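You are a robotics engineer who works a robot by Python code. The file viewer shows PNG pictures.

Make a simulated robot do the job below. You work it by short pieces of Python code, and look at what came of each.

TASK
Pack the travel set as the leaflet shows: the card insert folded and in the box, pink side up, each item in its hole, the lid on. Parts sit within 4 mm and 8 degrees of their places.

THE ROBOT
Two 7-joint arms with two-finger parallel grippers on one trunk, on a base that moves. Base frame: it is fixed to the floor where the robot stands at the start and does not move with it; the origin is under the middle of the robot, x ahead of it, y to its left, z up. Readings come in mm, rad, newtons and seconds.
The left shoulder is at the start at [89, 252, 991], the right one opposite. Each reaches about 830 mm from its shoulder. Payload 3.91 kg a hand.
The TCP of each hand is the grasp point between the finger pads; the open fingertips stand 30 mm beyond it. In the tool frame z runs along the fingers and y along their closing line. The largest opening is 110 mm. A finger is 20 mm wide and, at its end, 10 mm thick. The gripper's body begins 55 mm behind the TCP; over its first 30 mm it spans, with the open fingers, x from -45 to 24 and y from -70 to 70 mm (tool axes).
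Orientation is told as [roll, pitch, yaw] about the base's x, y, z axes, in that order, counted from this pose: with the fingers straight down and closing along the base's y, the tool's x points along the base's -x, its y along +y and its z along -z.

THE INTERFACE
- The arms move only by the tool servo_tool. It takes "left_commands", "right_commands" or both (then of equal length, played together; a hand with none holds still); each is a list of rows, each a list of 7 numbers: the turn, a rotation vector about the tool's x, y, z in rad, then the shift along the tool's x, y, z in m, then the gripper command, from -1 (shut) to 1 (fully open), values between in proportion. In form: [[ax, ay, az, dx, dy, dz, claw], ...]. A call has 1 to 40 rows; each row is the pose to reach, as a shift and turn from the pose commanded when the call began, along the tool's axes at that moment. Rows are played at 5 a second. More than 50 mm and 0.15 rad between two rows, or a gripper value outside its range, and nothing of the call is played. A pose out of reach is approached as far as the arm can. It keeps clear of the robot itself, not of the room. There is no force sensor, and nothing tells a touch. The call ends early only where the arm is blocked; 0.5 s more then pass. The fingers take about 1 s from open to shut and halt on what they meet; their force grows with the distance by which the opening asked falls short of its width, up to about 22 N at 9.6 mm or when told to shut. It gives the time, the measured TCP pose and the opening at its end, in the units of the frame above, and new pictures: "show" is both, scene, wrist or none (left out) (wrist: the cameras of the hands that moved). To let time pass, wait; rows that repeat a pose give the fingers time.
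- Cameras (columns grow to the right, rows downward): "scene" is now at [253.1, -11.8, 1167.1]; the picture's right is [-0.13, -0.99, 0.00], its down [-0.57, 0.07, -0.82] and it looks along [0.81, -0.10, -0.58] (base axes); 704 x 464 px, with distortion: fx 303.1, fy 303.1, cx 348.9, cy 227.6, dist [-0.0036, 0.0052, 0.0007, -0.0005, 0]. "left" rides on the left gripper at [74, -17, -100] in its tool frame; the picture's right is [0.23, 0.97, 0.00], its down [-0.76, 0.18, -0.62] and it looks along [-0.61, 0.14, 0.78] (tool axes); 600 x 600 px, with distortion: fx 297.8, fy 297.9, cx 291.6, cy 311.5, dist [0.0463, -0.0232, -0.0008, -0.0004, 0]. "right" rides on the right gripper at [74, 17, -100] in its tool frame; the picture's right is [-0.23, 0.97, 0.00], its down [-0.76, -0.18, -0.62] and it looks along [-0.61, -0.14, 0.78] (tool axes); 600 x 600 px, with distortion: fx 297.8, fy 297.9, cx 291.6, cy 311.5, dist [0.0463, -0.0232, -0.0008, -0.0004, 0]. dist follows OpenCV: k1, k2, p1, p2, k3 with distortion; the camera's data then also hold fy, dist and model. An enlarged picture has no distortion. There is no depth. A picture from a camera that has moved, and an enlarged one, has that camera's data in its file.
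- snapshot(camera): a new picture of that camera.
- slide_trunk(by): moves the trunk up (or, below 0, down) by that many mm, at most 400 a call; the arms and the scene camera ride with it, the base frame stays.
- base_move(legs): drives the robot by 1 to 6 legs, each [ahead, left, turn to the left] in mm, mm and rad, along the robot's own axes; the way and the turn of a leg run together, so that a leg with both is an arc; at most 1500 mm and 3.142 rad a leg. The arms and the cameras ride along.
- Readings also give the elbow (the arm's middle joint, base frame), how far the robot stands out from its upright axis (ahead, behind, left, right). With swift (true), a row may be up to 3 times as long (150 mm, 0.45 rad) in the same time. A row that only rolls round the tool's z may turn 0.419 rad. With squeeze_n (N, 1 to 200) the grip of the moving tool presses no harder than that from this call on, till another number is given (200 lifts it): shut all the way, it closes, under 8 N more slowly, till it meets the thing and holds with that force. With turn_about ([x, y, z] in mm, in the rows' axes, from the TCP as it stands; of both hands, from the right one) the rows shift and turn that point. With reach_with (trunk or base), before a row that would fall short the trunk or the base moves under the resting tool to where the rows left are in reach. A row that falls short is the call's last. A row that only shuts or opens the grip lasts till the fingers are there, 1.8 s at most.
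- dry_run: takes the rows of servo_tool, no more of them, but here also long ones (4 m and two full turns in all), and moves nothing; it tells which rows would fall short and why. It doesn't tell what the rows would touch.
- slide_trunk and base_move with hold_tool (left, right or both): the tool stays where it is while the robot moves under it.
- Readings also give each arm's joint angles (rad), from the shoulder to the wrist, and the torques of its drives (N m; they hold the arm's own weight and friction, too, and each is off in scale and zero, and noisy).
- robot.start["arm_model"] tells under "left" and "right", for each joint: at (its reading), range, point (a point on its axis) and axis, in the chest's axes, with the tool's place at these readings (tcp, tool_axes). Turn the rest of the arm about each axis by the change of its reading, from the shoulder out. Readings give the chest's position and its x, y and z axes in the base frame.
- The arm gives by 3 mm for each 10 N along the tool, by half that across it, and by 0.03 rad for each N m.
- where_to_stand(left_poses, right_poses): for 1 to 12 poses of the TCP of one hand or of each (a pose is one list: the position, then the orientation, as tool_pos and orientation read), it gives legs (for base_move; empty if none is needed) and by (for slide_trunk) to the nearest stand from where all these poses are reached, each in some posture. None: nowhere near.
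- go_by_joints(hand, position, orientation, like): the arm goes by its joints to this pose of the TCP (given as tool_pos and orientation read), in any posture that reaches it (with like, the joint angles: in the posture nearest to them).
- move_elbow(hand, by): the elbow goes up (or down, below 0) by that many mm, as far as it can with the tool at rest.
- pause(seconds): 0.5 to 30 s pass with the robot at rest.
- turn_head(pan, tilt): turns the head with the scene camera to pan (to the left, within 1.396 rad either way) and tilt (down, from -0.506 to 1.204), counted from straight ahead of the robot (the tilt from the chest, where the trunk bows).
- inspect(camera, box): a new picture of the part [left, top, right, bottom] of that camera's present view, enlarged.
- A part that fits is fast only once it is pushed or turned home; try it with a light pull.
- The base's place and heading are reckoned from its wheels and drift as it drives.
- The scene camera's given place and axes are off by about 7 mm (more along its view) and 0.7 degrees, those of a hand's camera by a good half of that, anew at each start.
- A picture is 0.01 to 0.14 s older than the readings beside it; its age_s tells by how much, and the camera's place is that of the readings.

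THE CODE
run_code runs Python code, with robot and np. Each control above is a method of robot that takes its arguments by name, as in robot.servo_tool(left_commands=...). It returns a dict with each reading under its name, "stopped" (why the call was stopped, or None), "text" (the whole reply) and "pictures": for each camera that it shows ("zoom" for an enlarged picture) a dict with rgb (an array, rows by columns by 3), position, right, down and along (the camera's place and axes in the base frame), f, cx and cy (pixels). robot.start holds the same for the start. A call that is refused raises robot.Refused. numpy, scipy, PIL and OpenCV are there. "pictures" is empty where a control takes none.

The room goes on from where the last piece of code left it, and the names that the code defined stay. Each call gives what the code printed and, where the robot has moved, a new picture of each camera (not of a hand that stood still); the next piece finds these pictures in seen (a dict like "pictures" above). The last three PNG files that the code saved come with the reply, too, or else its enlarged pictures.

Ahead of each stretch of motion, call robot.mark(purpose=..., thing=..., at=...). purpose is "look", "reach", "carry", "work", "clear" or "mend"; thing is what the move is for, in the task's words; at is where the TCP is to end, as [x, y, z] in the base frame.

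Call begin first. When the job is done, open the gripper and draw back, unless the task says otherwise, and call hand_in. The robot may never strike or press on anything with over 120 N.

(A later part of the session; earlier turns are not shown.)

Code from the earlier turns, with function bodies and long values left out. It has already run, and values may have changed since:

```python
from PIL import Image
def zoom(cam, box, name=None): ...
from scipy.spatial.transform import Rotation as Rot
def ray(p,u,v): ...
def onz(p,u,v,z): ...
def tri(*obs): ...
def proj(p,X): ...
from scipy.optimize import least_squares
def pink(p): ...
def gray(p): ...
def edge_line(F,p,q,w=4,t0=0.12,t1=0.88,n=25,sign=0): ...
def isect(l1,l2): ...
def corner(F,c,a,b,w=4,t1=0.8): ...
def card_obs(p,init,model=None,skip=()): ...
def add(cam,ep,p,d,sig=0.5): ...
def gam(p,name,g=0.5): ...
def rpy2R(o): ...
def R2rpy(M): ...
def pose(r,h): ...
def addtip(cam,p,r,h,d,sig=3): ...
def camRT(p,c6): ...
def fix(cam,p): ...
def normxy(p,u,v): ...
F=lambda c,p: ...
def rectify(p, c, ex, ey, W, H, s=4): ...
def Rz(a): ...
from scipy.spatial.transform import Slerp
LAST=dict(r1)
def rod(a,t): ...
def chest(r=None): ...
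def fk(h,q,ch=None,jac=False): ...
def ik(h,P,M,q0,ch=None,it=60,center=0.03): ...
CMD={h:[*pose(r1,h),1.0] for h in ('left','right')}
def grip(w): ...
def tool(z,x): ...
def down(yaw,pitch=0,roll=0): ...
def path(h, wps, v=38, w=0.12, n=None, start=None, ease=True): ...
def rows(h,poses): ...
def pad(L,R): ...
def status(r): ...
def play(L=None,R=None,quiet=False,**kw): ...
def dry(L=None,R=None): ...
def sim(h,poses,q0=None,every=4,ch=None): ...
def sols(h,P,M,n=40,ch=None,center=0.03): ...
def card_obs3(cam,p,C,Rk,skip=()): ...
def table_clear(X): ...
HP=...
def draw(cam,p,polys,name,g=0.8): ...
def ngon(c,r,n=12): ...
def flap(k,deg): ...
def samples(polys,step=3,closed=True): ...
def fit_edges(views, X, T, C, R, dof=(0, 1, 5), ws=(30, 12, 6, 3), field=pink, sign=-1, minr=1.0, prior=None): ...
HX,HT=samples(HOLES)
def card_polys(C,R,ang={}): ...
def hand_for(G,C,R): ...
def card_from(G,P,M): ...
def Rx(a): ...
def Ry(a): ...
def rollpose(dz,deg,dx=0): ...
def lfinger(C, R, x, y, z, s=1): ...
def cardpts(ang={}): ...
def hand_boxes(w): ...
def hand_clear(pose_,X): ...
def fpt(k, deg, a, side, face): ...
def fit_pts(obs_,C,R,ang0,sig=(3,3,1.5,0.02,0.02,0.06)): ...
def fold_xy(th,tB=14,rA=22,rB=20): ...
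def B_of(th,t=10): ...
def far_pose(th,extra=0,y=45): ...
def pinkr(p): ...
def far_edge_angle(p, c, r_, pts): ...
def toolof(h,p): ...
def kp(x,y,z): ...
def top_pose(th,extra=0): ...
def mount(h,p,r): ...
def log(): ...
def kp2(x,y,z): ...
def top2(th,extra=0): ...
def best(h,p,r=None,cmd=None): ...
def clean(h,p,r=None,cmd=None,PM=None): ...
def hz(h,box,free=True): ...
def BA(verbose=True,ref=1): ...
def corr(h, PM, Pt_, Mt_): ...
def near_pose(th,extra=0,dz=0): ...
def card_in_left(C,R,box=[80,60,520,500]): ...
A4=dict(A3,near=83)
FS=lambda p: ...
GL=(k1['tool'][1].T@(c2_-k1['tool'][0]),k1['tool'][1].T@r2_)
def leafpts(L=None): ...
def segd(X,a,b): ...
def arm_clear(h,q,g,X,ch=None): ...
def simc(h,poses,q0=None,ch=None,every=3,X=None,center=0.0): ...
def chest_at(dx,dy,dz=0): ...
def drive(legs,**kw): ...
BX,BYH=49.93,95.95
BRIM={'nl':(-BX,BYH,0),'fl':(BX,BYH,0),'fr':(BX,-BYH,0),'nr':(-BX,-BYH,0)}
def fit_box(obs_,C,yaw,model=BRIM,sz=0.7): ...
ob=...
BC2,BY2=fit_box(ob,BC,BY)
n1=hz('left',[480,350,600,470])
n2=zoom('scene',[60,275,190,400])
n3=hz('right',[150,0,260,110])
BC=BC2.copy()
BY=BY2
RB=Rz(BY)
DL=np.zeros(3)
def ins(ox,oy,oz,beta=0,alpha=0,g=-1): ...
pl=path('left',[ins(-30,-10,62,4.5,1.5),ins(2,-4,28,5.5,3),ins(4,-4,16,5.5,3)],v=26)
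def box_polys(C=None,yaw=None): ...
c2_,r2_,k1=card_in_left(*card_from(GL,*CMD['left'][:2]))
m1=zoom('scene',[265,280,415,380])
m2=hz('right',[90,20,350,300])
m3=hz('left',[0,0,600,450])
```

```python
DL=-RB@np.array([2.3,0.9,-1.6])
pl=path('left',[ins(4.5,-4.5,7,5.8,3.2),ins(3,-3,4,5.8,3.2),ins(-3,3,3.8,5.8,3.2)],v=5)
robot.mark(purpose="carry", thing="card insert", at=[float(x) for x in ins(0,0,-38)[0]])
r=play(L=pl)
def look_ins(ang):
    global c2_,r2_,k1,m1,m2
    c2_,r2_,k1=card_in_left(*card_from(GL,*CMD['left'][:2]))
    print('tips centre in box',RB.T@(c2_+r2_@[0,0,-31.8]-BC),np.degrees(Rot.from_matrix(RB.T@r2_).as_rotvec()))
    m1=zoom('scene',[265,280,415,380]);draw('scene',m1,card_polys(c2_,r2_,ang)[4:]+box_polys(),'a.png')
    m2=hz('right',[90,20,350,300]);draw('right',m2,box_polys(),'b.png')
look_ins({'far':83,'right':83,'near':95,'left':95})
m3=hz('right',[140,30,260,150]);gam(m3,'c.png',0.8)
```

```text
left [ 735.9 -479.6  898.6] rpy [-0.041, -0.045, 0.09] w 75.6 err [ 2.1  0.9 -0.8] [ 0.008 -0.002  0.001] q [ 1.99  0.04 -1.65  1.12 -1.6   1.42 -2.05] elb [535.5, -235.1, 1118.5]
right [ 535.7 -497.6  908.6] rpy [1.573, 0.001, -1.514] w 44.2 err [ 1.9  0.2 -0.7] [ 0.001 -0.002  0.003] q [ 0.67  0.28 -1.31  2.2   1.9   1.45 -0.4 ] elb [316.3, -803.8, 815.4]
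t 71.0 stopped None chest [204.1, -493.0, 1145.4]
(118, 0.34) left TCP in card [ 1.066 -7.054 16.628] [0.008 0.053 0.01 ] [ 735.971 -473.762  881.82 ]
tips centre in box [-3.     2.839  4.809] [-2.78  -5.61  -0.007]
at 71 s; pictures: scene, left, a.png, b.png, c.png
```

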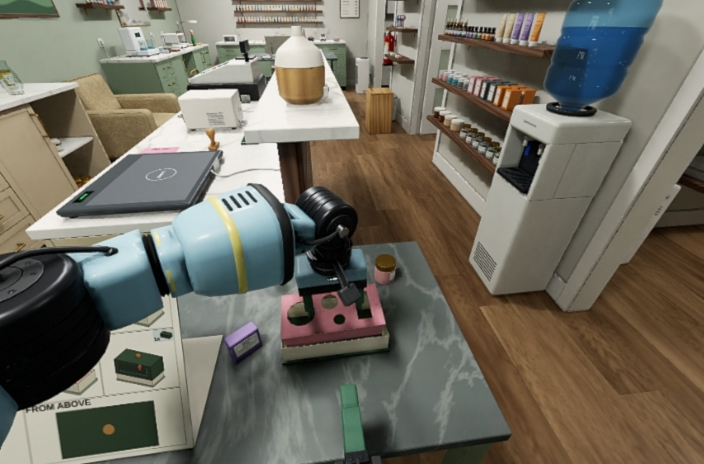

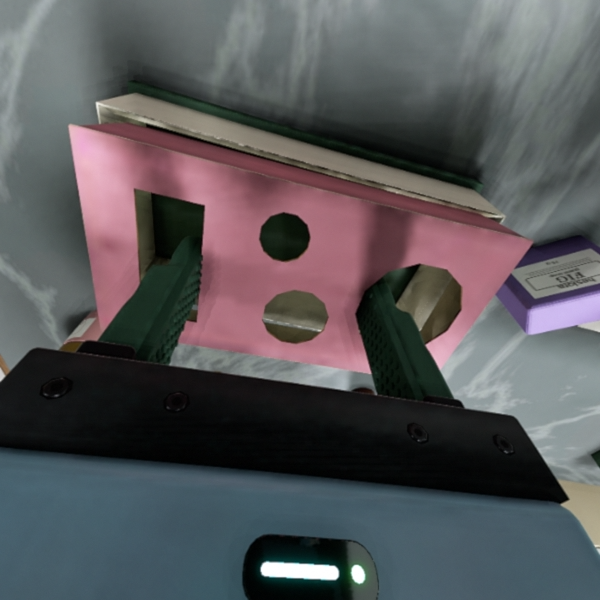

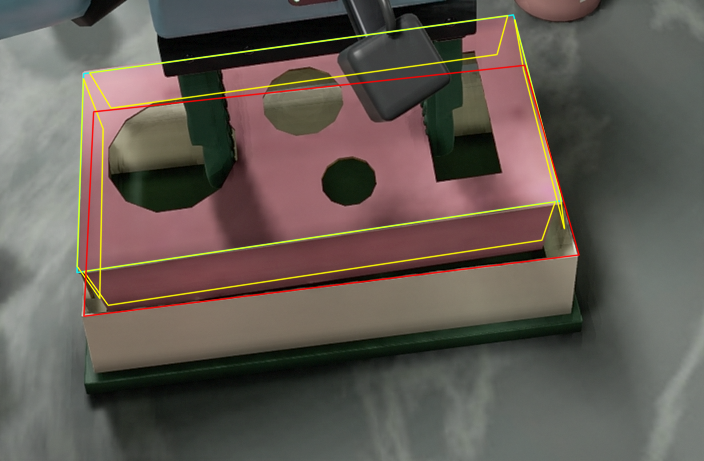

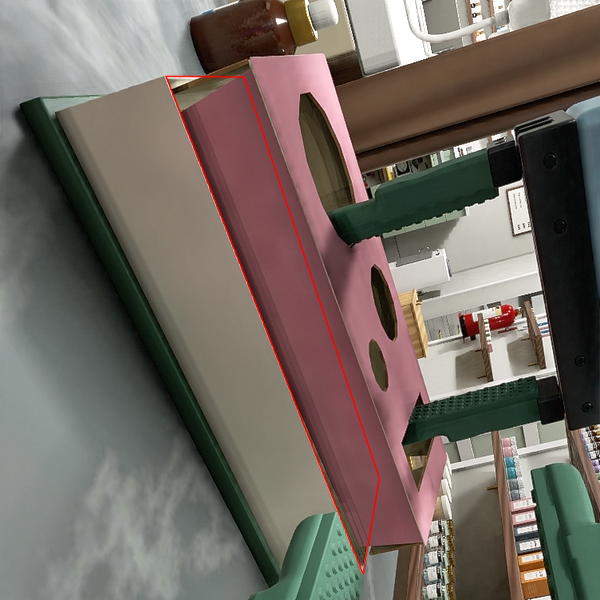

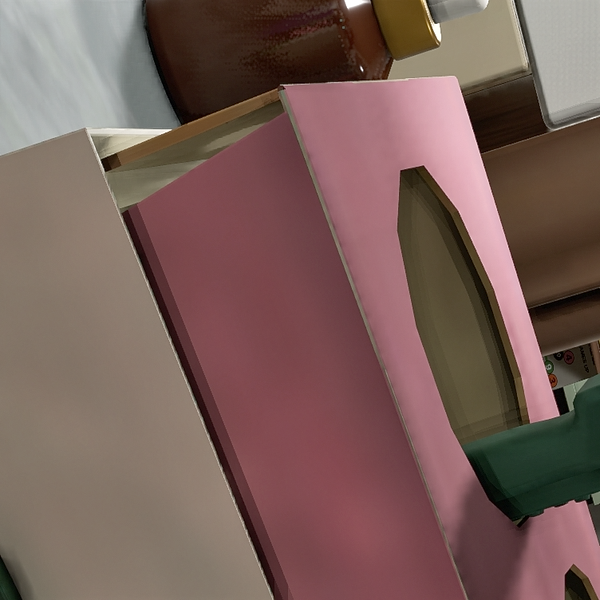

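```python
pl=path('left',[ins(-3.2,3.2,-1.5,2.8,1.6),ins(-3,3,-6.5,0.3,0.1),ins(-2,2,-10,0,0)],v=5,w=0.03)
r=play(L=pl)
look_ins({'far':88,'right':88,'near':93,'left':93})
m3=hz('left',[40,60,400,420]);gam(m3,'c.png',0.6)
```

```text
left [ 743.9 -482.2  882.5] rpy [0.013, 0.062, 0.089] w 75.6 err [ 3.9  1.5 -2.9] [0.005 0.004 0.001] q [ 1.96 -0.07 -1.65  0.87 -1.54  1.51 -2.19] elb [533.5, -270.4, 1107.0]
right [ 535.7 -497.6  908.7] rpy [1.573, 0.002, -1.514] w 44.2 err [ 1.9  0.2 -0.6] [ 0.002 -0.002  0.003] q [ 0.67  0.28 -1.31  2.2   1.9   1.45 -0.4 ] elb [316.3, -803.8, 815.4]
t 72.8 stopped None chest [204.1, -493.1, 1145.4]
(116, 0.48) left TCP in card [ 1.076 -7.222 16.807] [0.008 0.06  0.011] [ 741.387 -474.648  866.365]
tips centre in box [ -0.84    3.174 -10.835] [ 0.211  0.106 -0.138]
at 73 s; pictures: scene, left, a.png, b.png, c.png
```

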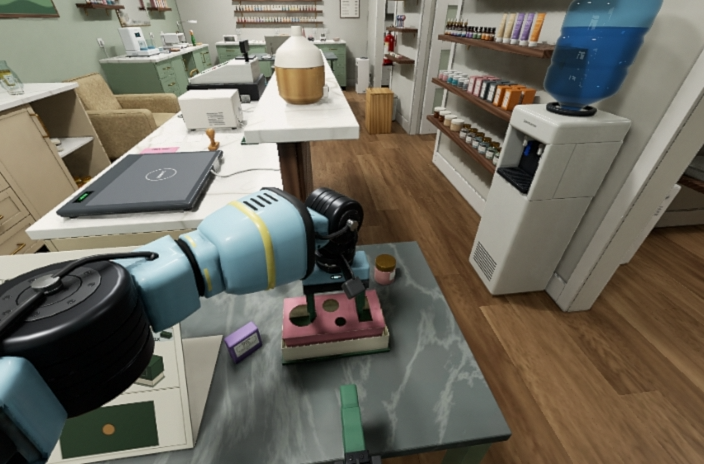

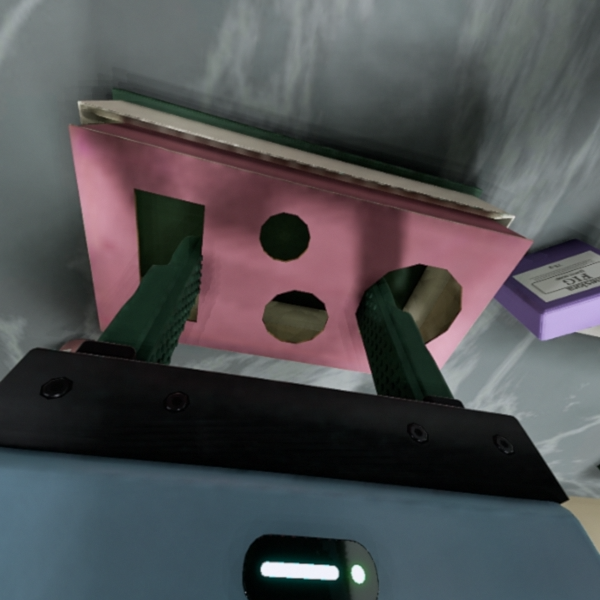

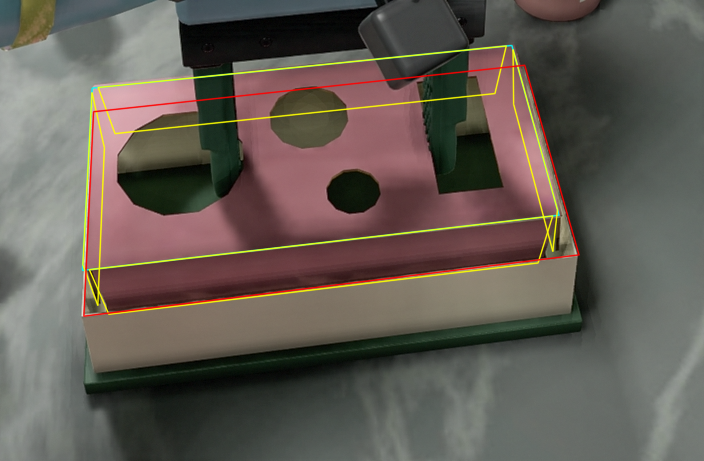

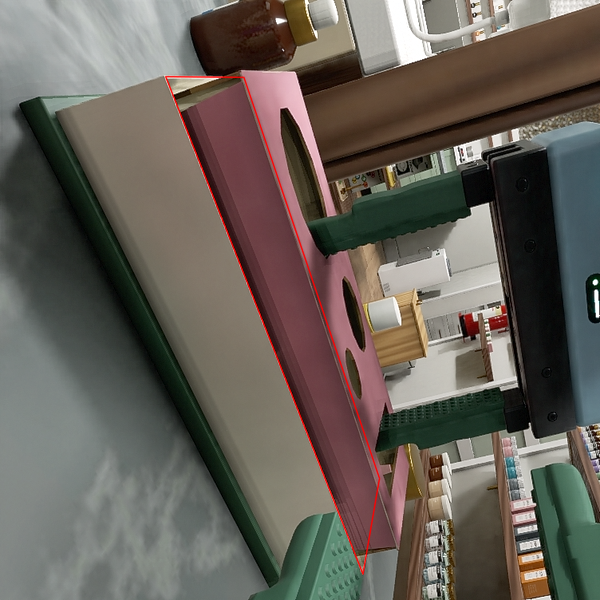

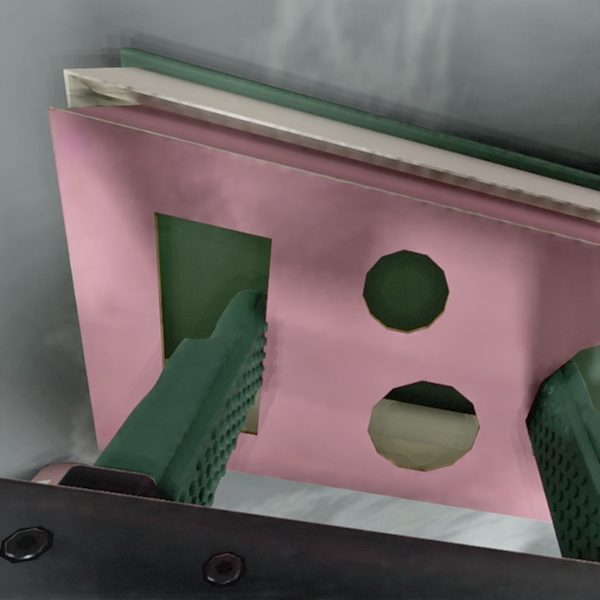

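```python
m3=hz('left',[250,275,340,365]);
pol=[(c2_+np.array([fpt('far',88,1,s,-1) for s in (1,-1)])@r2_.T,(255,255,0)),(BC+np.array([[49,-90,0],[49,90,0]])@RB.T,(255,0,0))]
draw('left',m3,pol,'a.png',0.5);gam(m3,'b.png',0.5)
m4=zoom('scene',[280,290,360,335]);gam(m4,'c.png',0.6)
```

```text
at 73 s; pictures: a.png, b.png, c.png
```

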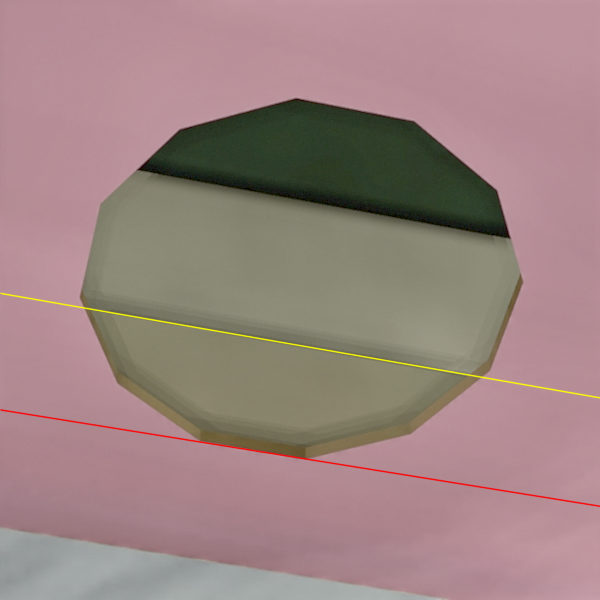

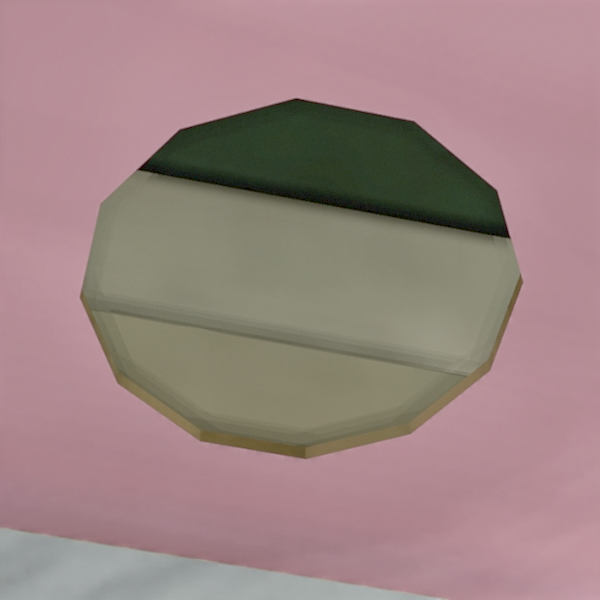

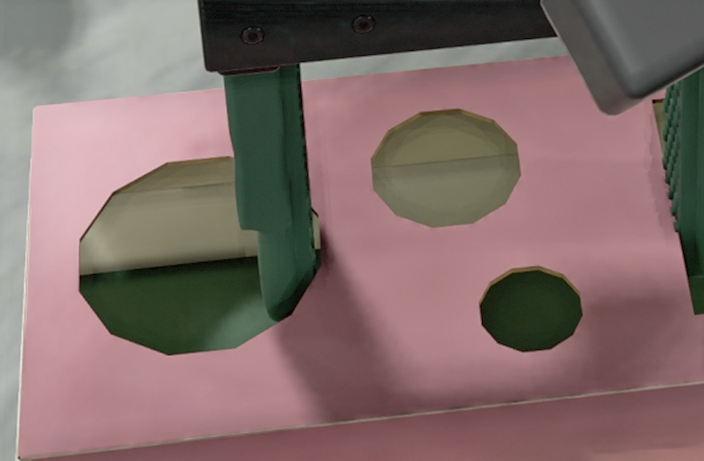

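```python
ma=clean('left',zoom('left',[40,60,140,160]),PM=k1['tool']);mb=clean('left',zoom('left',[460,170,560,270]),PM=k1['tool'])
draw('left',ma,box_polys()+card_polys(c2_,r2_,{})[4:5],'a.png');draw('left',mb,box_polys()+card_polys(c2_,r2_,{})[4:5],'b.png')
for p,k in ((ma,'nr'),(mb,'nl')): print(k,proj(fix('left',p),BC+RB@np.array(BRIM[k])))
```

```text
nr [[202.308 251.241]]
nl [[315.748 279.649]]
at 73 s; pictures: a.png, b.png
```

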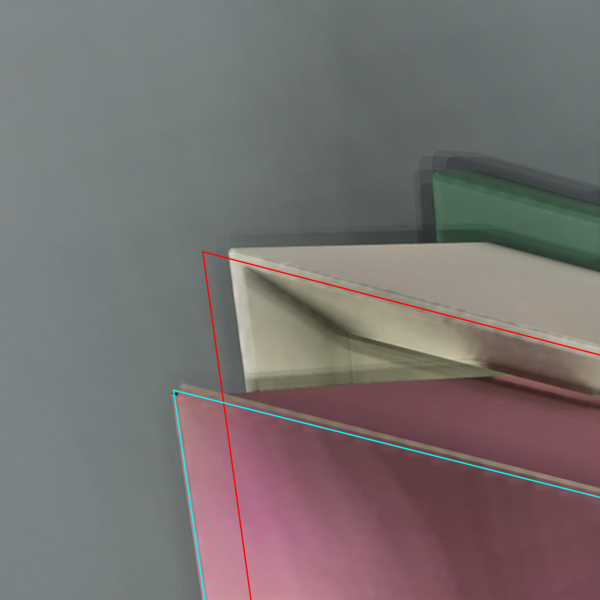

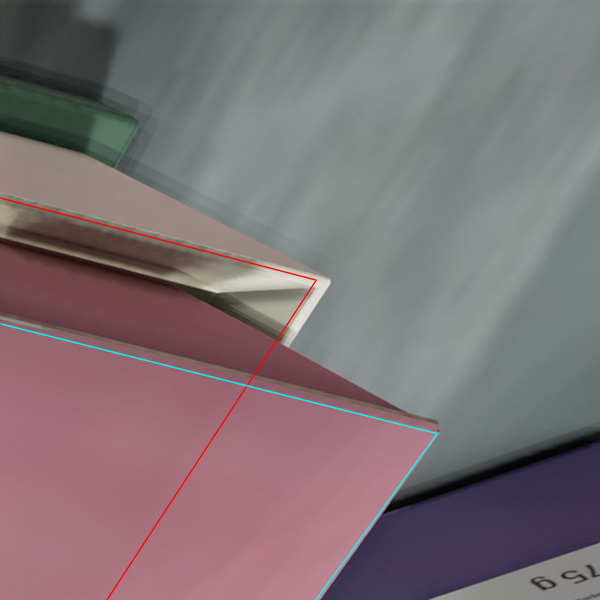

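```python
Bc,By=fit_box([('left',ma,'nr',(228,248)),('left',mb,'nl',(332,279))],BC,BY,sz=3)
rel=Rz(By).T@(c2_+r2_@[0,0,-31.8]-Bc);print('tips in box',rel,np.degrees(Rot.from_matrix(Rz(By).T@r2_).as_rotvec()))
DL=DL-RB@((rel-np.array([-2,2,-10]))*[0.8,0.8,0.5])
pl=path('left',[ins(-0.3,0.3,-20),ins(0,0,-30),ins(0,0,-38.5)],v=6)
r=play(L=pl);print(r['left_joint torques'])
look_ins({'far':90,'right':90,'near':90,'left':90})
m3=hz('left',[0,60,600,460]);gam(m3,'c.png',0.8)
```

```text
box shift [-0.524  1.356 -0.22  -0.107] res mm [-0.  0.  0.  0. -0.]
tips in box [ -0.429   1.78  -10.616] [ 0.211  0.106 -0.077]
left [ 743.2 -484.1  857. ] rpy [0.006, 0.064, 0.089] w 75.6 err [ 2.3  1.4 -0.2] [-0.002  0.005  0.002] q [ 1.91 -0.09 -1.67  0.83 -1.56  1.47 -2.21] elb [531.7, -275.6, 1091.8]
right [ 535.6 -497.4  908.7] rpy [1.573, 0.001, -1.514] w 44.2 err [ 1.8  0.4 -0.6] [ 0.001 -0.002  0.003] q [ 0.67  0.28 -1.31  2.2   1.9   1.45 -0.4 ] elb [316.3, -803.8, 815.4]
t 74.6 stopped None chest [203.0, -494.5, 1144.5]
[21.48, -0.44, 6.38, -0.36, -0.27, -0.17, -0.23]
(109, 0.54) left TCP in card [ 1.036 -6.889 16.884] [0.003 0.062 0.011] [ 741.8   -477.059  840.648]
tips centre in box [ -0.597   0.683 -36.552] [ 0.113  0.058 -0.157]
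at 75 s; pictures: scene, left, a.png, b.png, c.png
```

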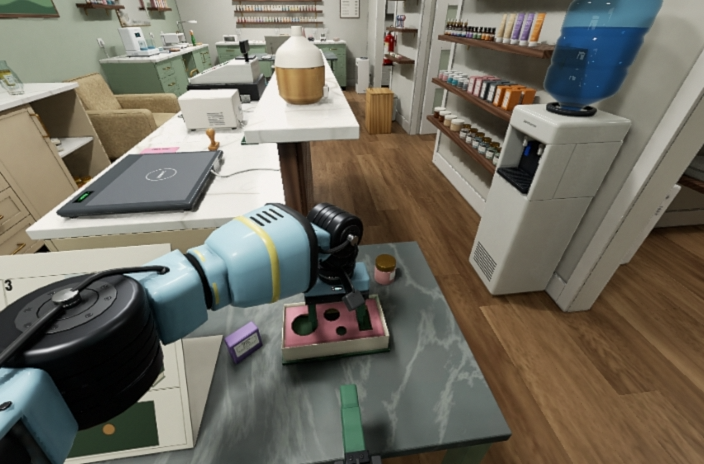

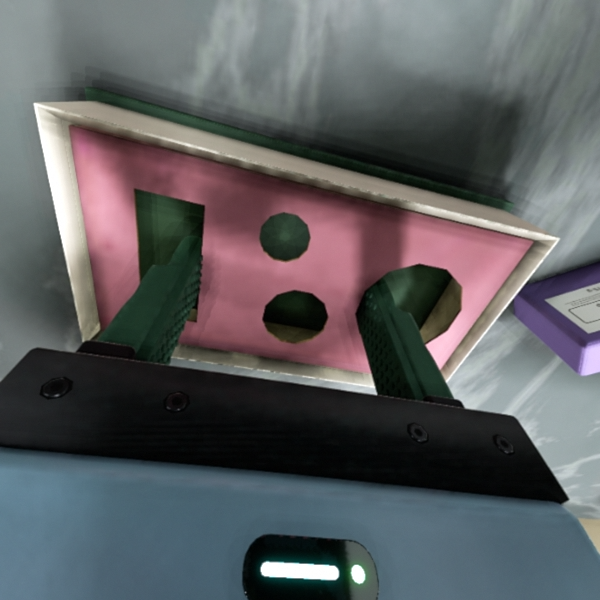

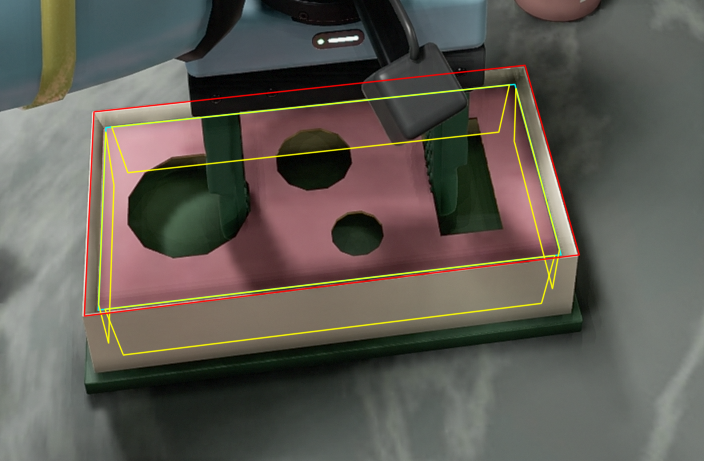

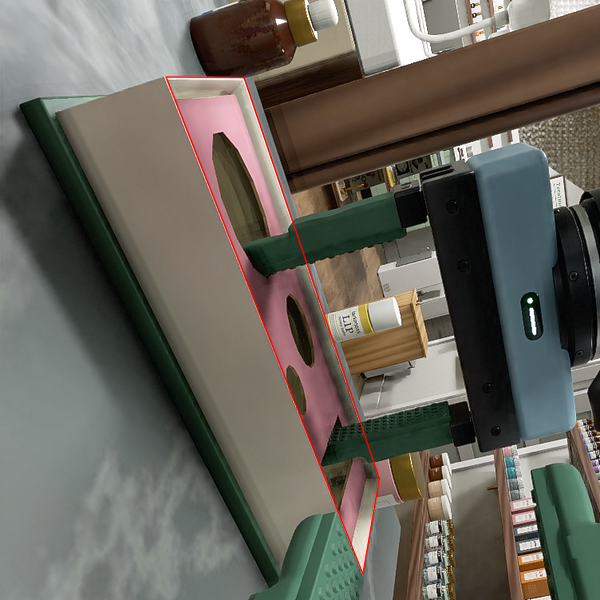

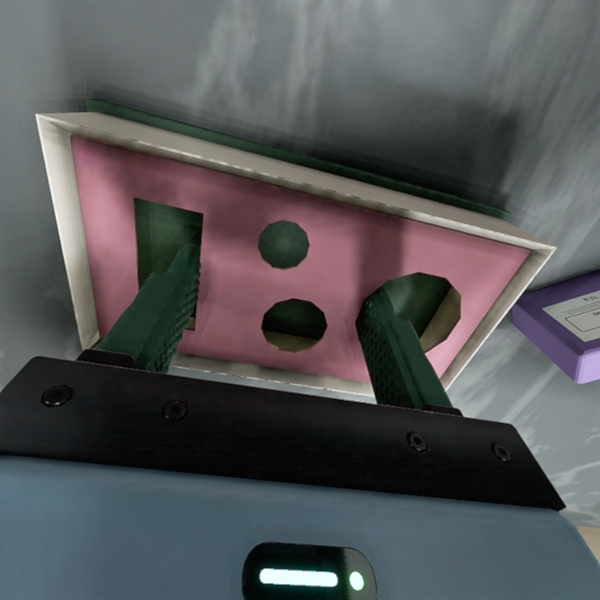

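```python
m3=hz('left',[250,275,340,365],False);gam(m3,'a.png',0.4)
m4=hz('left',[375,255,475,355],False);gam(m4,'b.png',0.4)
m5=zoom('scene',[285,300,360,345]);gam(m5,'c.png',0.45)
```

```text
at 75 s; pictures: a.png, b.png, c.png
```

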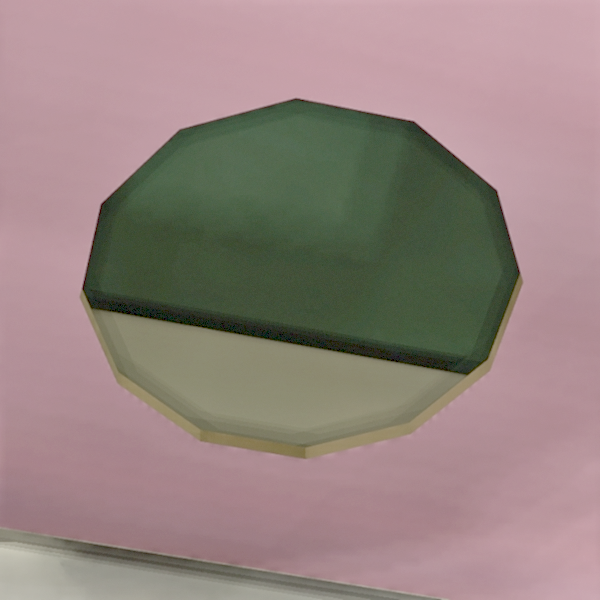

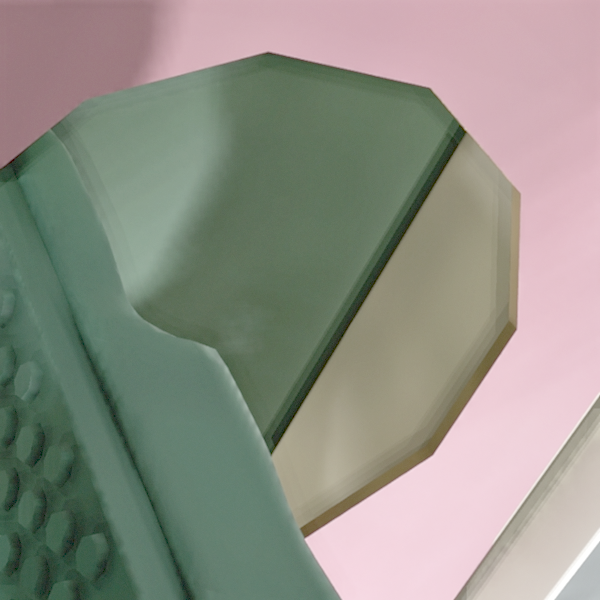

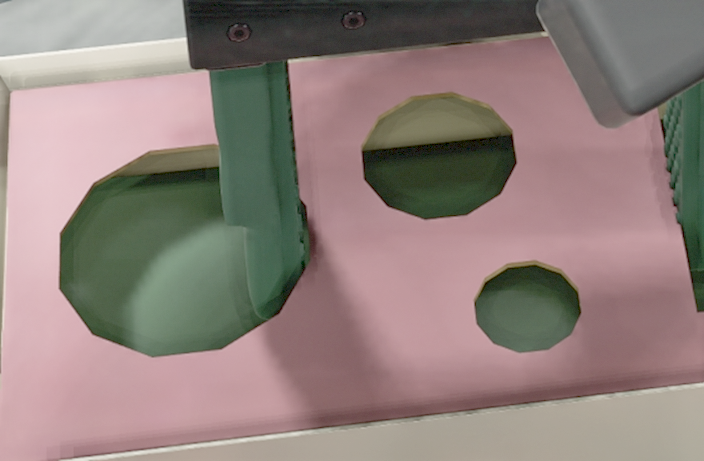

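```python
def tilted(yaw,lean=0):
    # fingers down, turned by yaw (deg); lean>0 tips the wrist towards the camera's side
    return down(np.radians(yaw))@Ry(-np.radians(lean))
print(tilted(0,20)[:,2])
Pr0=CMD['right'][0]
pr=path('right',[(Pr0+[5,-90,50],Slerp([0,1],Rot.from_matrix([CMD['right'][1],tilted(0,10)]))(0.4).as_matrix(),grip(60)),(np.array([650,-770,960.]),tilted(0,10),grip(70))])
qq,c=simc('right',pr,every=4,center=0.005);dry(R=pr)
ch=chest_at(151,151,90)
def tour(seq,q,ch,h='right',center=0.005):
    cur=None
    for name,P_,M_ in seq:
        if cur is None: cur=[*fk(h,q,ch),0]
        pp=path(h,[(np.array(P_,float),M_,grip(50))],start=cur,ease=False);q,c=simc(h,pp,q,ch,every=0,center=center);cur=pp[-1]
        p_,m_,J,ps=fk(h,q,ch,True);print(name,np.round(q,2),'err',round(np.linalg.norm(p_-P_),1),round(Rot.from_matrix(m_.T@M_).magnitude(),2),'elb',np.round(ps[3]),'clear',np.round(c))
    return q
seq=[('jar',[898,-601,868],tilted(50)),('jar in',[737,-423,876],tilted(-45)),('drop',[903,-346,885],tilted(-75)),('mid',[830,-410,940],tilted(0)),('drop in',[758,-475,893],tilted(75)),('lip',[932,-500,875],tilted(20)),('lip in',[720,-492,883],tilted(20)),('soap',[711,-313,865],tilted(131,20)),('soap in',[747,-535,873],tilted(184.6,20))]
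q_=tour(seq,qq,ch)
print();q_=tour(seq[:7]+[('soap',[711,-313,860],tilted(-49,-38)),('soap in',[747,-535,868],tilted(4.6,-38))],qq,ch)
```

```text
[ 0.342  0.    -0.94 ]
right 0 [ 534. -501.  912.] [ 0.66  0.28 -1.3   2.23  1.93  1.45 -0.45] e 0.0 elb [ 315. -804.  815.] clear [254. 198.]
right 4 [ 536. -548.  948.] [ 0.72  0.44 -1.13  2.51  2.51  1.53 -0.97] e 28.1 elb [ 340. -856.  837.] clear [311. 260.]
right 5 [ 537. -562.  954.] [ 0.75  0.49 -1.05  2.51  2.7   1.59 -1.07] e 54.3 elb [ 349. -871.  846.] clear [317. 262.]
right 6 [ 538. -576.  958.] [ 0.75  0.53 -0.93  2.51  2.86  1.63 -1.18] e 73.6 elb [ 351. -884.  853.] clear [328. 274.]
right 7 [ 539. -591.  959.] [ 0.58  0.39 -0.66  2.51  2.86  1.66 -1.53] e 88.2 elb [ 306. -850.  825.] clear [345. 292.]
right 8 [ 542. -606.  959.] [ 0.38 -0.08 -0.34  2.51  2.86  1.76 -2.19] e 88.9 elb [ 237. -707.  803.] clear [348. 306.]
right 9 [ 548. -622.  960.] [ 0.42 -0.4  -0.12  2.51  2.86  1.91 -2.71] e 79.6 elb [ 245. -611.  829.] clear [362. 316.]
right 10 [ 555. -639.  960.] [ 0.58 -0.4   0.01  2.51  2.86  2.01 -2.85] e 62.9 elb [ 293. -611.  834.] clear [353. 345.]
right 11 [ 564. -656.  960.] [ 0.72 -0.4   0.12  2.51  2.86  2.01 -3.  ] e 58.6 elb [ 335. -610.  845.] clear [329. 370.]
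right 12 [ 576. -674.  960.] [ 0.83 -0.4   0.18  2.51  2.86  2.01 -3.  ] e 64.7 elb [ 367. -610.  858.] clear [314. 387.]
right 13 [ 588. -692.  960.] [ 0.93 -0.35  0.23  2.51  2.86  2.01 -3.  ] e 86.0 elb [ 398. -626.  866.] clear [316. 414.]
right 14 [ 602. -711.  960.] [ 1.   -0.24  0.25  2.47  2.86  2.01 -3.  ] e 107.3 elb [ 424. -658.  871.] clear [336. 439.]
right 15 [ 617. -730.  960.] [ 1.06 -0.14  0.25  2.39  2.86  2.01 -3.  ] e 120.3 elb [ 444. -690.  877.] clear [362. 459.]
right 16 [ 633. -750.  960.] [ 1.1  -0.04  0.24  2.3   2.86  2.01 -3.  ] e 127.8 elb [ 458. -721.  884.] clear [389. 476.]
right 17 [ 646. -765.  960.] [ 1.12  0.03  0.22  2.23  2.86  2.01 -3.  ] e 130.5 elb [ 466. -743.  890.] clear [410. 484.]
right 18 [ 650. -770.  960.] [ 1.13  0.05  0.21  2.2   2.86  2.01 -3.  ] e 130.9 elb [ 468. -751.  892.] clear [417. 486.]
dry: right hand would fall short: row 5, 6, 7, 8, 9, 10, 11, 12, 13, 14, 15, 16, 17, 18, 19 (row 5: joint 4 at its end (1 is at the shoulder); short by 15.0 mm and 0.105 rad; another posture of the arm reaches the last pose; with reach_with the robot looks for a place from which the rows are in reach)
jar [ 0.89  0.29 -0.13  1.6   2.86  1.83 -3.  ] err 127.9 1.2 elb [ 554. -662.  961.] clear [252. 340.]
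jar in [ 0.62 -0.4  -0.04  1.83  2.66  2.01 -2.37] err 24.1 0.09 elb [ 458. -445.  935.] clear [110.  83.]
drop [ 1.26 -0.4   0.12  0.82  2.79  1.73 -1.57] err 3.9 0.01 elb [ 609. -438. 1054.] clear [77. 77.]
mid [ 0.99 -0.38  0.01  1.5   2.78  2.01 -3.  ] err 24.4 0.14 elb [ 558. -446.  991.] clear [77. 89.]
drop in [ 0.66  0.34 -0.37  2.22  2.86  2.01 -3.  ] err 152.9 1.38 elb [ 490. -675.  928.] clear [113. 127.]
lip [ 1.18 -0.09  0.03  1.    2.86  1.79 -3.  ] err 36.3 0.47 elb [ 621. -534. 1020.] clear [188. 219.]
lip in [ 0.59 -0.06 -0.13  2.05  2.86  2.01 -3.  ] err 64.5 0.54 elb [ 462. -552.  906.] clear [179. 183.]
soap [ 2.22 -0.04 -2.57  1.62  2.71 -0.47 -1.56] err 13.1 0.03 elb [ 683. -529. 1294.] clear [ 6. 12.]
soap in [ 2.09  0.55 -2.37  1.62  2.04 -1.09 -2.37] err 0.0 0.0 elb [ 666. -717. 1250.] clear [71. 78.]

jar [ 0.89  0.29 -0.13  1.6   2.86  1.83 -3.  ] err 127.9 1.2 elb [ 554. -662.  961.] clear [252. 340.]
jar in [ 0.62 -0.4  -0.04  1.83  2.66  2.01 -2.37] err 24.1 0.09 elb [ 458. -445.  935.] clear [110.  83.]
drop [ 1.26 -0.4   0.12  0.82  2.79  1.73 -1.57] err 3.9 0.01 elb [ 609. -438. 1054.] clear [77. 77.]
mid [ 0.99 -0.38  0.01  1.5   2.78  2.01 -3.  ] err 24.4 0.14 elb [ 558. -446.  991.] clear [77. 89.]
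drop in [ 0.66  0.34 -0.37  2.22  2.86  2.01 -3.  ] err 152.9 1.38 elb [ 490. -675.  928.] clear [113. 127.]
lip [ 1.18 -0.09  0.03  1.    2.86  1.79 -3.  ] err 36.3 0.47 elb [ 621. -534. 1020.] clear [188. 219.]
lip in [ 0.59 -0.06 -0.13  2.05  2.86  2.01 -3.  ] err 64.5 0.54 elb [ 462. -552.  906.] clear [179. 183.]
soap [ 0.76 -0.4   0.27  1.58  2.86  2.01 -2.23] err 157.7 0.45 elb [ 500. -451.  950.] clear [128. 124.]
soap in [ 0.98 -0.13  0.16  1.32  2.86  2.01 -3.  ] err 108.3 0.65 elb [ 573. -531.  970.] clear [129. 157.]
at 75 s; pictures: scene
```

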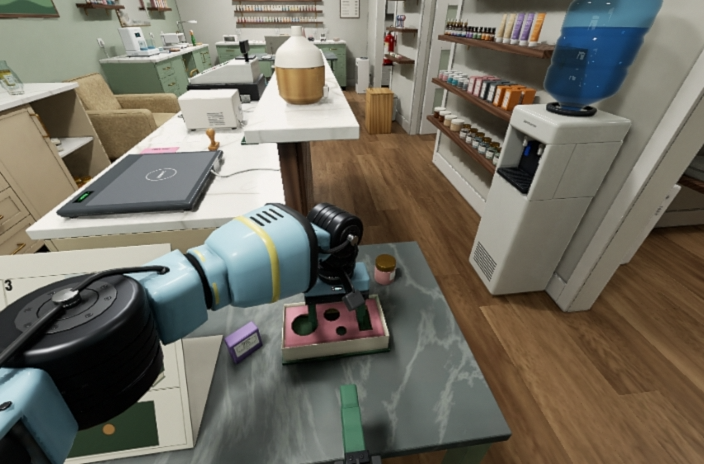

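```python
q0=np.array(LAST['right_joint angles'])
OBST=np.vstack([BC+np.array([[x,y,0] for x in np.linspace(-55,55,6) for y in np.linspace(-100,100,11)])@RB.T,[[898,-601,853],[932,-500,865],[903,-346,880],[711,-313,862]]])
for Pw,M_ in (([690,-760,940],tilted(50)),([660,-760,960],tilted(50)),([690,-760,980],tilted(50))):
    Pw=np.array(Pw,float);q1,e,ea,ps=ik('right',Pw,M_,[1.7,0.7,-1.9,1.5,1.8,-1.3,-0.4],center=0.0)
    cl=[];dev=[];zz=[];ob=[]
    for s in np.linspace(0,1,25):
        q=q0+(q1-q0)*s;p_,m_=fk('right',q);cl.append(table_clear(p_+HP@m_.T));zz.append(p_[2]);ob.append(min(arm_clear('right',q,0,OBST)))
        a=CMD['right'][0];u=(Pw-a)/np.linalg.norm(Pw-a);dev.append(np.linalg.norm(np.cross(p_-a,u)))
    print(Pw,np.round(q1,2),round(e,1),np.round(ps[3]),'clear',round(min(cl)),round(min(ob)),'dev',round(max(dev)),'sink',round(min(Pw[2],908)-min(zz)))
for s in np.linspace(0,1,9): print(np.round(fk('right',q0+(q1-q0)*s)[0]),np.round(fk('right',q0+(q1-q0)*s)[1][:,2],2))
q_=tour(seq,q1,ch)
print();q_=tour(seq[5:7]+[('soap',[711,-313,860],tilted(-49,-38)),('soap in',[747,-535,868],tilted(4.6,-38))],q1,ch)
```

```text
[ 690. -760.  940.] [ 2.2   0.94 -1.8   1.78  1.64 -1.45  0.02] 0.0 [ 475. -979. 1164.] clear 16 10 dev 85 sink 44
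[ 660. -760.  960.] [ 2.25  1.   -1.79  1.9   1.66 -1.49  0.09] 0.0 [ 459. -994. 1171.] clear 37 35 dev 90 sink 21
[ 690. -760.  980.] [ 2.26  0.94 -1.77  1.77  1.7  -1.53  0.01] 0.0 [ 473. -979. 1179.] clear 40 15 dev 99 sink 21
[ 536. -498.  909.] [1.   0.06 0.  ]
[ 555. -442.  950.] [0.87 0.41 0.27]
[ 554. -400.  964.] [0.59 0.73 0.35]
[ 553. -384.  949.] [0.29 0.94 0.2 ]
[ 568. -403.  918.] [ 0.08  0.99 -0.11]
[ 601. -457.  892.] [-0.02  0.89 -0.46]
[ 644. -543.  890.] [-0.01  0.65 -0.76]
[ 679. -649.  920.] [ 0.02  0.33 -0.95]
[ 690. -760.  980.] [-0.  0. -1.]
jar [ 1.77  0.66 -1.83  1.2   1.58 -1.19 -0.25] err 0.0 0.0 elb [ 649. -745. 1171.] clear [317. 284.]
jar in [ 1.67  0.55 -1.73  1.83  1.27 -1.35  2.19] err 0.0 0.0 elb [ 658. -712. 1141.] clear [101.  70.]
drop [ 1.68  0.07 -1.59  0.83  1.41 -1.38  2.16] err 0.0 0.0 elb [ 683. -552. 1139.] clear [94. 67.]
mid [ 1.77  0.44 -1.62  1.5   1.44 -1.45  1.15] err 0.0 0.0 elb [ 678. -675. 1172.] clear [132.  88.]
drop in [ 1.73  0.68 -1.74  1.84  1.33 -1.33 -0.03] err 0.0 0.0 elb [ 644. -751. 1163.] clear [136. 117.]
lip [ 1.68  0.38 -1.6   0.93  1.45 -1.33  0.3 ] err 0.0 0.0 elb [ 677. -656. 1141.] clear [165. 157.]
lip in [ 1.63  0.77 -1.68  1.99  1.24 -1.37  0.98] err 0.0 0.0 elb [ 622. -776. 1143.] clear [168. 159.]
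soap [ 1.58  0.36 -1.65  1.62  1.52 -1.18 -1.  ] err 0.0 0.0 elb [ 668. -651. 1110.] clear [47. 60.]
soap in [ 1.65  0.72 -1.69  1.62  1.62 -1.5  -2.26] err 0.0 0.0 elb [ 632. -763. 1146.] clear [71. 78.]

lip [ 1.76  0.37 -1.79  0.93  1.61 -1.25  0.3 ] err 0.0 0.0 elb [ 682. -653. 1162.] clear [255. 252.]
lip in [ 1.79  0.75 -1.88  1.99  1.3  -1.25  1.02] err 0.0 0.0 elb [ 635. -770. 1177.] clear [168. 159.]
soap [ 1.49  0.41 -1.58  1.49  1.83 -1.11  1.83] err 0.0 0.0 elb [ 654. -669. 1086.] clear [91. 37.]
soap in [ 1.59  0.58 -1.65  1.3   1.81 -1.74  0.72] err 0.0 0.0 elb [ 649. -721. 1123.] clear [113.  56.]
at 75 s; pictures: none, as the robot has not moved
```

```python
Pr0,Mr0=CMD['right'][:2]
for Pi,Mi in ((np.array([680,-760,1000.]),Mr0),(np.array([660,-800,985.]),Rz(-0.35)@Mr0),(np.array([670,-780,1000.]),Rz(-0.2)@Ry(0.15)@Mr0)):
    pr=path('right',[(Pr0+[25,-110,40],Slerp([0,1],Rot.from_matrix([Mr0,Mi]))(0.35).as_matrix(),grip(60)),(Pi,Mi,grip(70))])
    qq,c=simc('right',pr,every=0);print('mid',np.round(qq,2),np.round(fk('right',qq,jac=True)[3][3]));dry(R=pr)
    Pw=np.array([690,-765,930.]);q1,e,ea,ps=ik('right',Pw,tilted(50),[1.6,0.7,-1.8,1.6,1.6,-1.3,-0.2],center=0.0)
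    cl=[];ob=[];tr=[]
    for s in np.linspace(0,1,25):
        q=qq+(q1-qq)*s;p_,m_=fk('right',q);cl.append(table_clear(p_+HP@m_.T));ob.append(min(arm_clear('right',q,0,OBST)));tr.append(np.round(p_).tolist())
    print(np.round(q1,2),round(min(cl)),round(min(ob)),tr[::4])
```

```text
mid [ 0.83  1.17 -0.77  2.41  2.63  1.07 -0.05] [  334. -1036.  1003.]
dry: right hand would fall short: row 5, 6, 7, 8, 9 (row 5: joint 4 at its end (1 is at the shoulder); short by 9.0 mm and 0.0 rad; another posture of the arm reaches the last pose; with reach_with the robot looks for a place from which the rows are in reach)
[ 2.06  0.96 -1.64  1.77  1.57 -1.51  0.01] 69 59 [[680.0, -760.0, 1000.0], [693.0, -681.0, 1032.0], [681.0, -614.0, 1033.0], [662.0, -581.0, 999.0], [656.0, -597.0, 950.0], [669.0, -664.0, 917.0], [690.0, -765.0, 930.0]]
mid [ 0.69  1.01 -0.68  2.42  2.51  1.42 -0.17] [  325. -1011.   953.]
dry: right hand would fall short: row 6, 7 (row 6: joint 4 at its end (1 is at the shoulder); short by 10.0 mm and 0.0 rad; another posture of the arm reaches the last pose; with reach_with the robot looks for a place from which the rows are in reach)
[ 2.06  0.96 -1.64  1.77  1.57 -1.51  0.01] 71 51 [[660.0, -800.0, 985.0], [697.0, -703.0, 1036.0], [692.0, -612.0, 1051.0], [671.0, -559.0, 1019.0], [662.0, -568.0, 961.0], [673.0, -644.0, 917.0], [690.0, -765.0, 930.0]]
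mid [ 0.77  1.05 -0.6   2.47  2.85  1.34 -0.27] [  337. -1018.   970.]
dry: right hand would fall short: row 5, 6, 7, 8, 9, 10, 11 (row 5: joint 4 at its end (1 is at the shoulder); short by 15.0 mm and 0.017 rad; another posture of the arm reaches the last pose; with reach_with the robot looks for a place from which the rows are in reach)
[ 2.06  0.96 -1.64  1.77  1.57 -1.51  0.01] 79 66 [[670.0, -780.0, 1000.0], [702.0, -696.0, 1059.0], [692.0, -613.0, 1082.0], [666.0, -561.0, 1052.0], [654.0, -567.0, 986.0], [667.0, -641.0, 930.0], [690.0, -765.0, 930.0]]
at 75 s; pictures: scene
```

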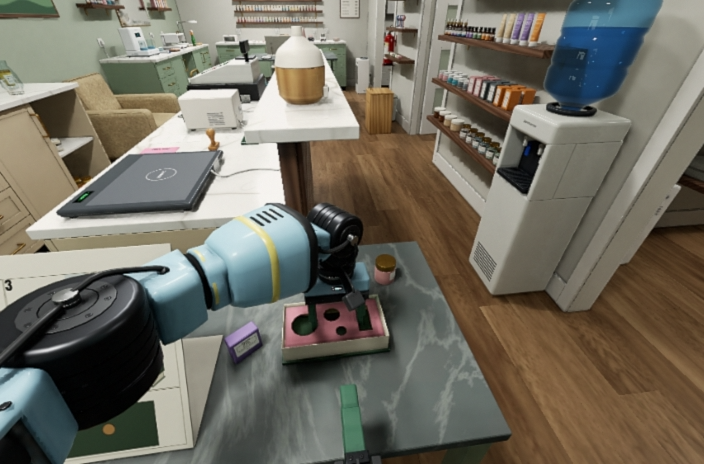

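```python
Pl0,Ml0=CMD['left'][:2]
P1=Pl0+[0,0,-1.3]
pl0=[[P1,Ml0,-1.0],[P1,Ml0,-1.0]]
pl1=[[P1,Ml0,grip(88)]]
pl2=path('left',[(P1+[0,0,30],None,None),(np.array([690,-470,960.]),down(BY,0.03),grip(80)),(np.array([590,-400,1075.]),down(0.2),grip(70)),(np.array([560,-320,1125.]),down(0.3),grip(60))],start=pl1[-1],v=36)
simc('left',pl2);dry(L=pl0+pl1+pl2)
robot.mark(purpose="work", thing="card insert", at=[float(x) for x in P1])
r=play(L=pl0,quiet=True)
robot.mark(purpose="clear", thing="card insert", at=[float(x) for x in pl2[-1][0]])
r=play(L=pl1+pl2)
m1=zoom('scene',[265,240,415,380])
CI,RI,q=fit_edges([('scene',m1)],HX,HT,BC+[0,0,-5.5],RB,dof=(0,1,5),ws=(8,4,3),field=pinkr,minr=0.6);print(q,RB.T@(CI-BC),Rot.from_matrix(RI).as_rotvec())
draw('scene',m1,card_polys(CI,RI,{})[:5]+box_polys(),'a.png')
m2=hz('right',[90,20,350,300]);draw('right',m2,card_polys(CI,RI,{})[:5]+box_polys(),'b.png')
```

```text
left 0 [ 741. -485.  865.] [ 1.93 -0.08 -1.66  0.86 -1.56  1.48 -2.19] e 0.0 elb [ 533. -273. 1097.] clear [ 66. 162.]
left 3 [ 700. -474.  948.] [ 2.06  0.09 -1.6   1.25 -1.51  1.57 -1.98] e 0.0 elb [ 535. -217. 1143.] clear [ 81. 144.]
left 6 [ 632. -439. 1026.] [ 2.19  0.28 -1.52  1.64 -1.41  1.66 -1.71] e 0.0 elb [ 521. -154. 1186.] clear [130. 116.]
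left 9 [ 579. -381. 1091.] [ 2.3   0.48 -1.43  1.87 -1.27  1.75 -1.55] e 0.0 elb [ 489.  -93. 1219.] clear [178. 139.]
left 12 [ 560. -320. 1125.] [ 2.35  0.66 -1.38  1.96 -1.18  1.82 -1.54] e 0.0 elb [ 454.  -43. 1228.] clear [196. 152.]
dry: every row is in reach
left [ 562.3 -322.1 1125.4] rpy [0.004, 0.0, 0.303] w 59.6 err [ 2.3 -2.1  0.4] [0.004 0.001 0.003] q [ 2.4   0.65 -1.43  1.95 -1.17  1.79 -1.55] elb [449.2, -45.2, 1241.1]
right [ 535.7 -497.5  908.7] rpy [1.573, 0.002, -1.514] w 44.2 err [ 1.9  0.3 -0.6] [ 0.002 -0.002  0.003] q [ 0.67  0.28 -1.31  2.2   1.9   1.45 -0.4 ] elb [319.2, -799.3, 814.3]
t 78.9 stopped None chest [203.8, -493.6, 1143.8]
(103, 0.52) [-0.548 -0.058 -5.5  ] [0.    0.    0.081]
at 79 s; pictures: scene, left, a.png, b.png
```

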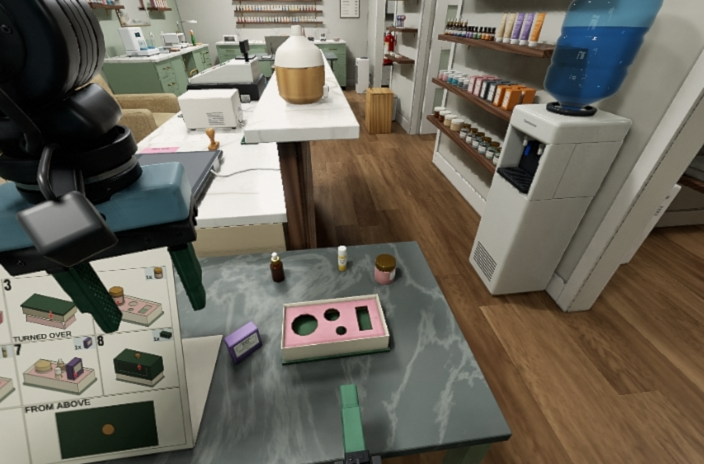

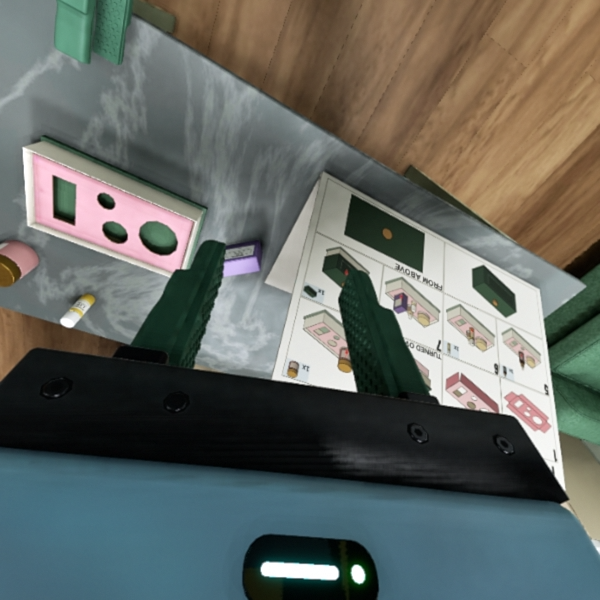

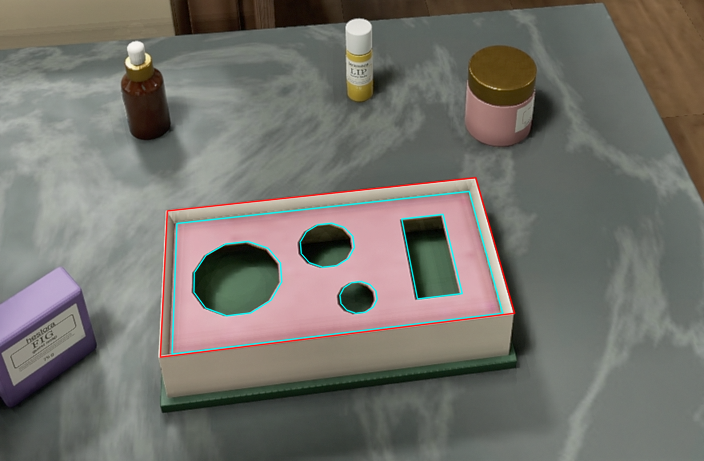

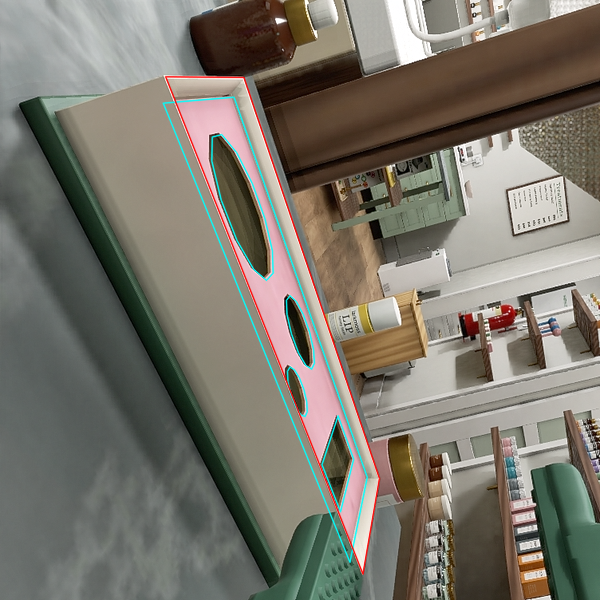

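```python
u1=hz('left',[280,280,380,400]);u2=hz('left',[380,265,550,385])
Image.fromarray(u1['rgb'][::-1,::-1]).save('a.png');Image.fromarray(u2['rgb'][::-1,::-1]).save('b.png')
u3=zoom('scene',[262,235,402,300]);gam(u3,'c.png',0.85)
```

```text
at 79 s; pictures: a.png, b.png, c.png
```

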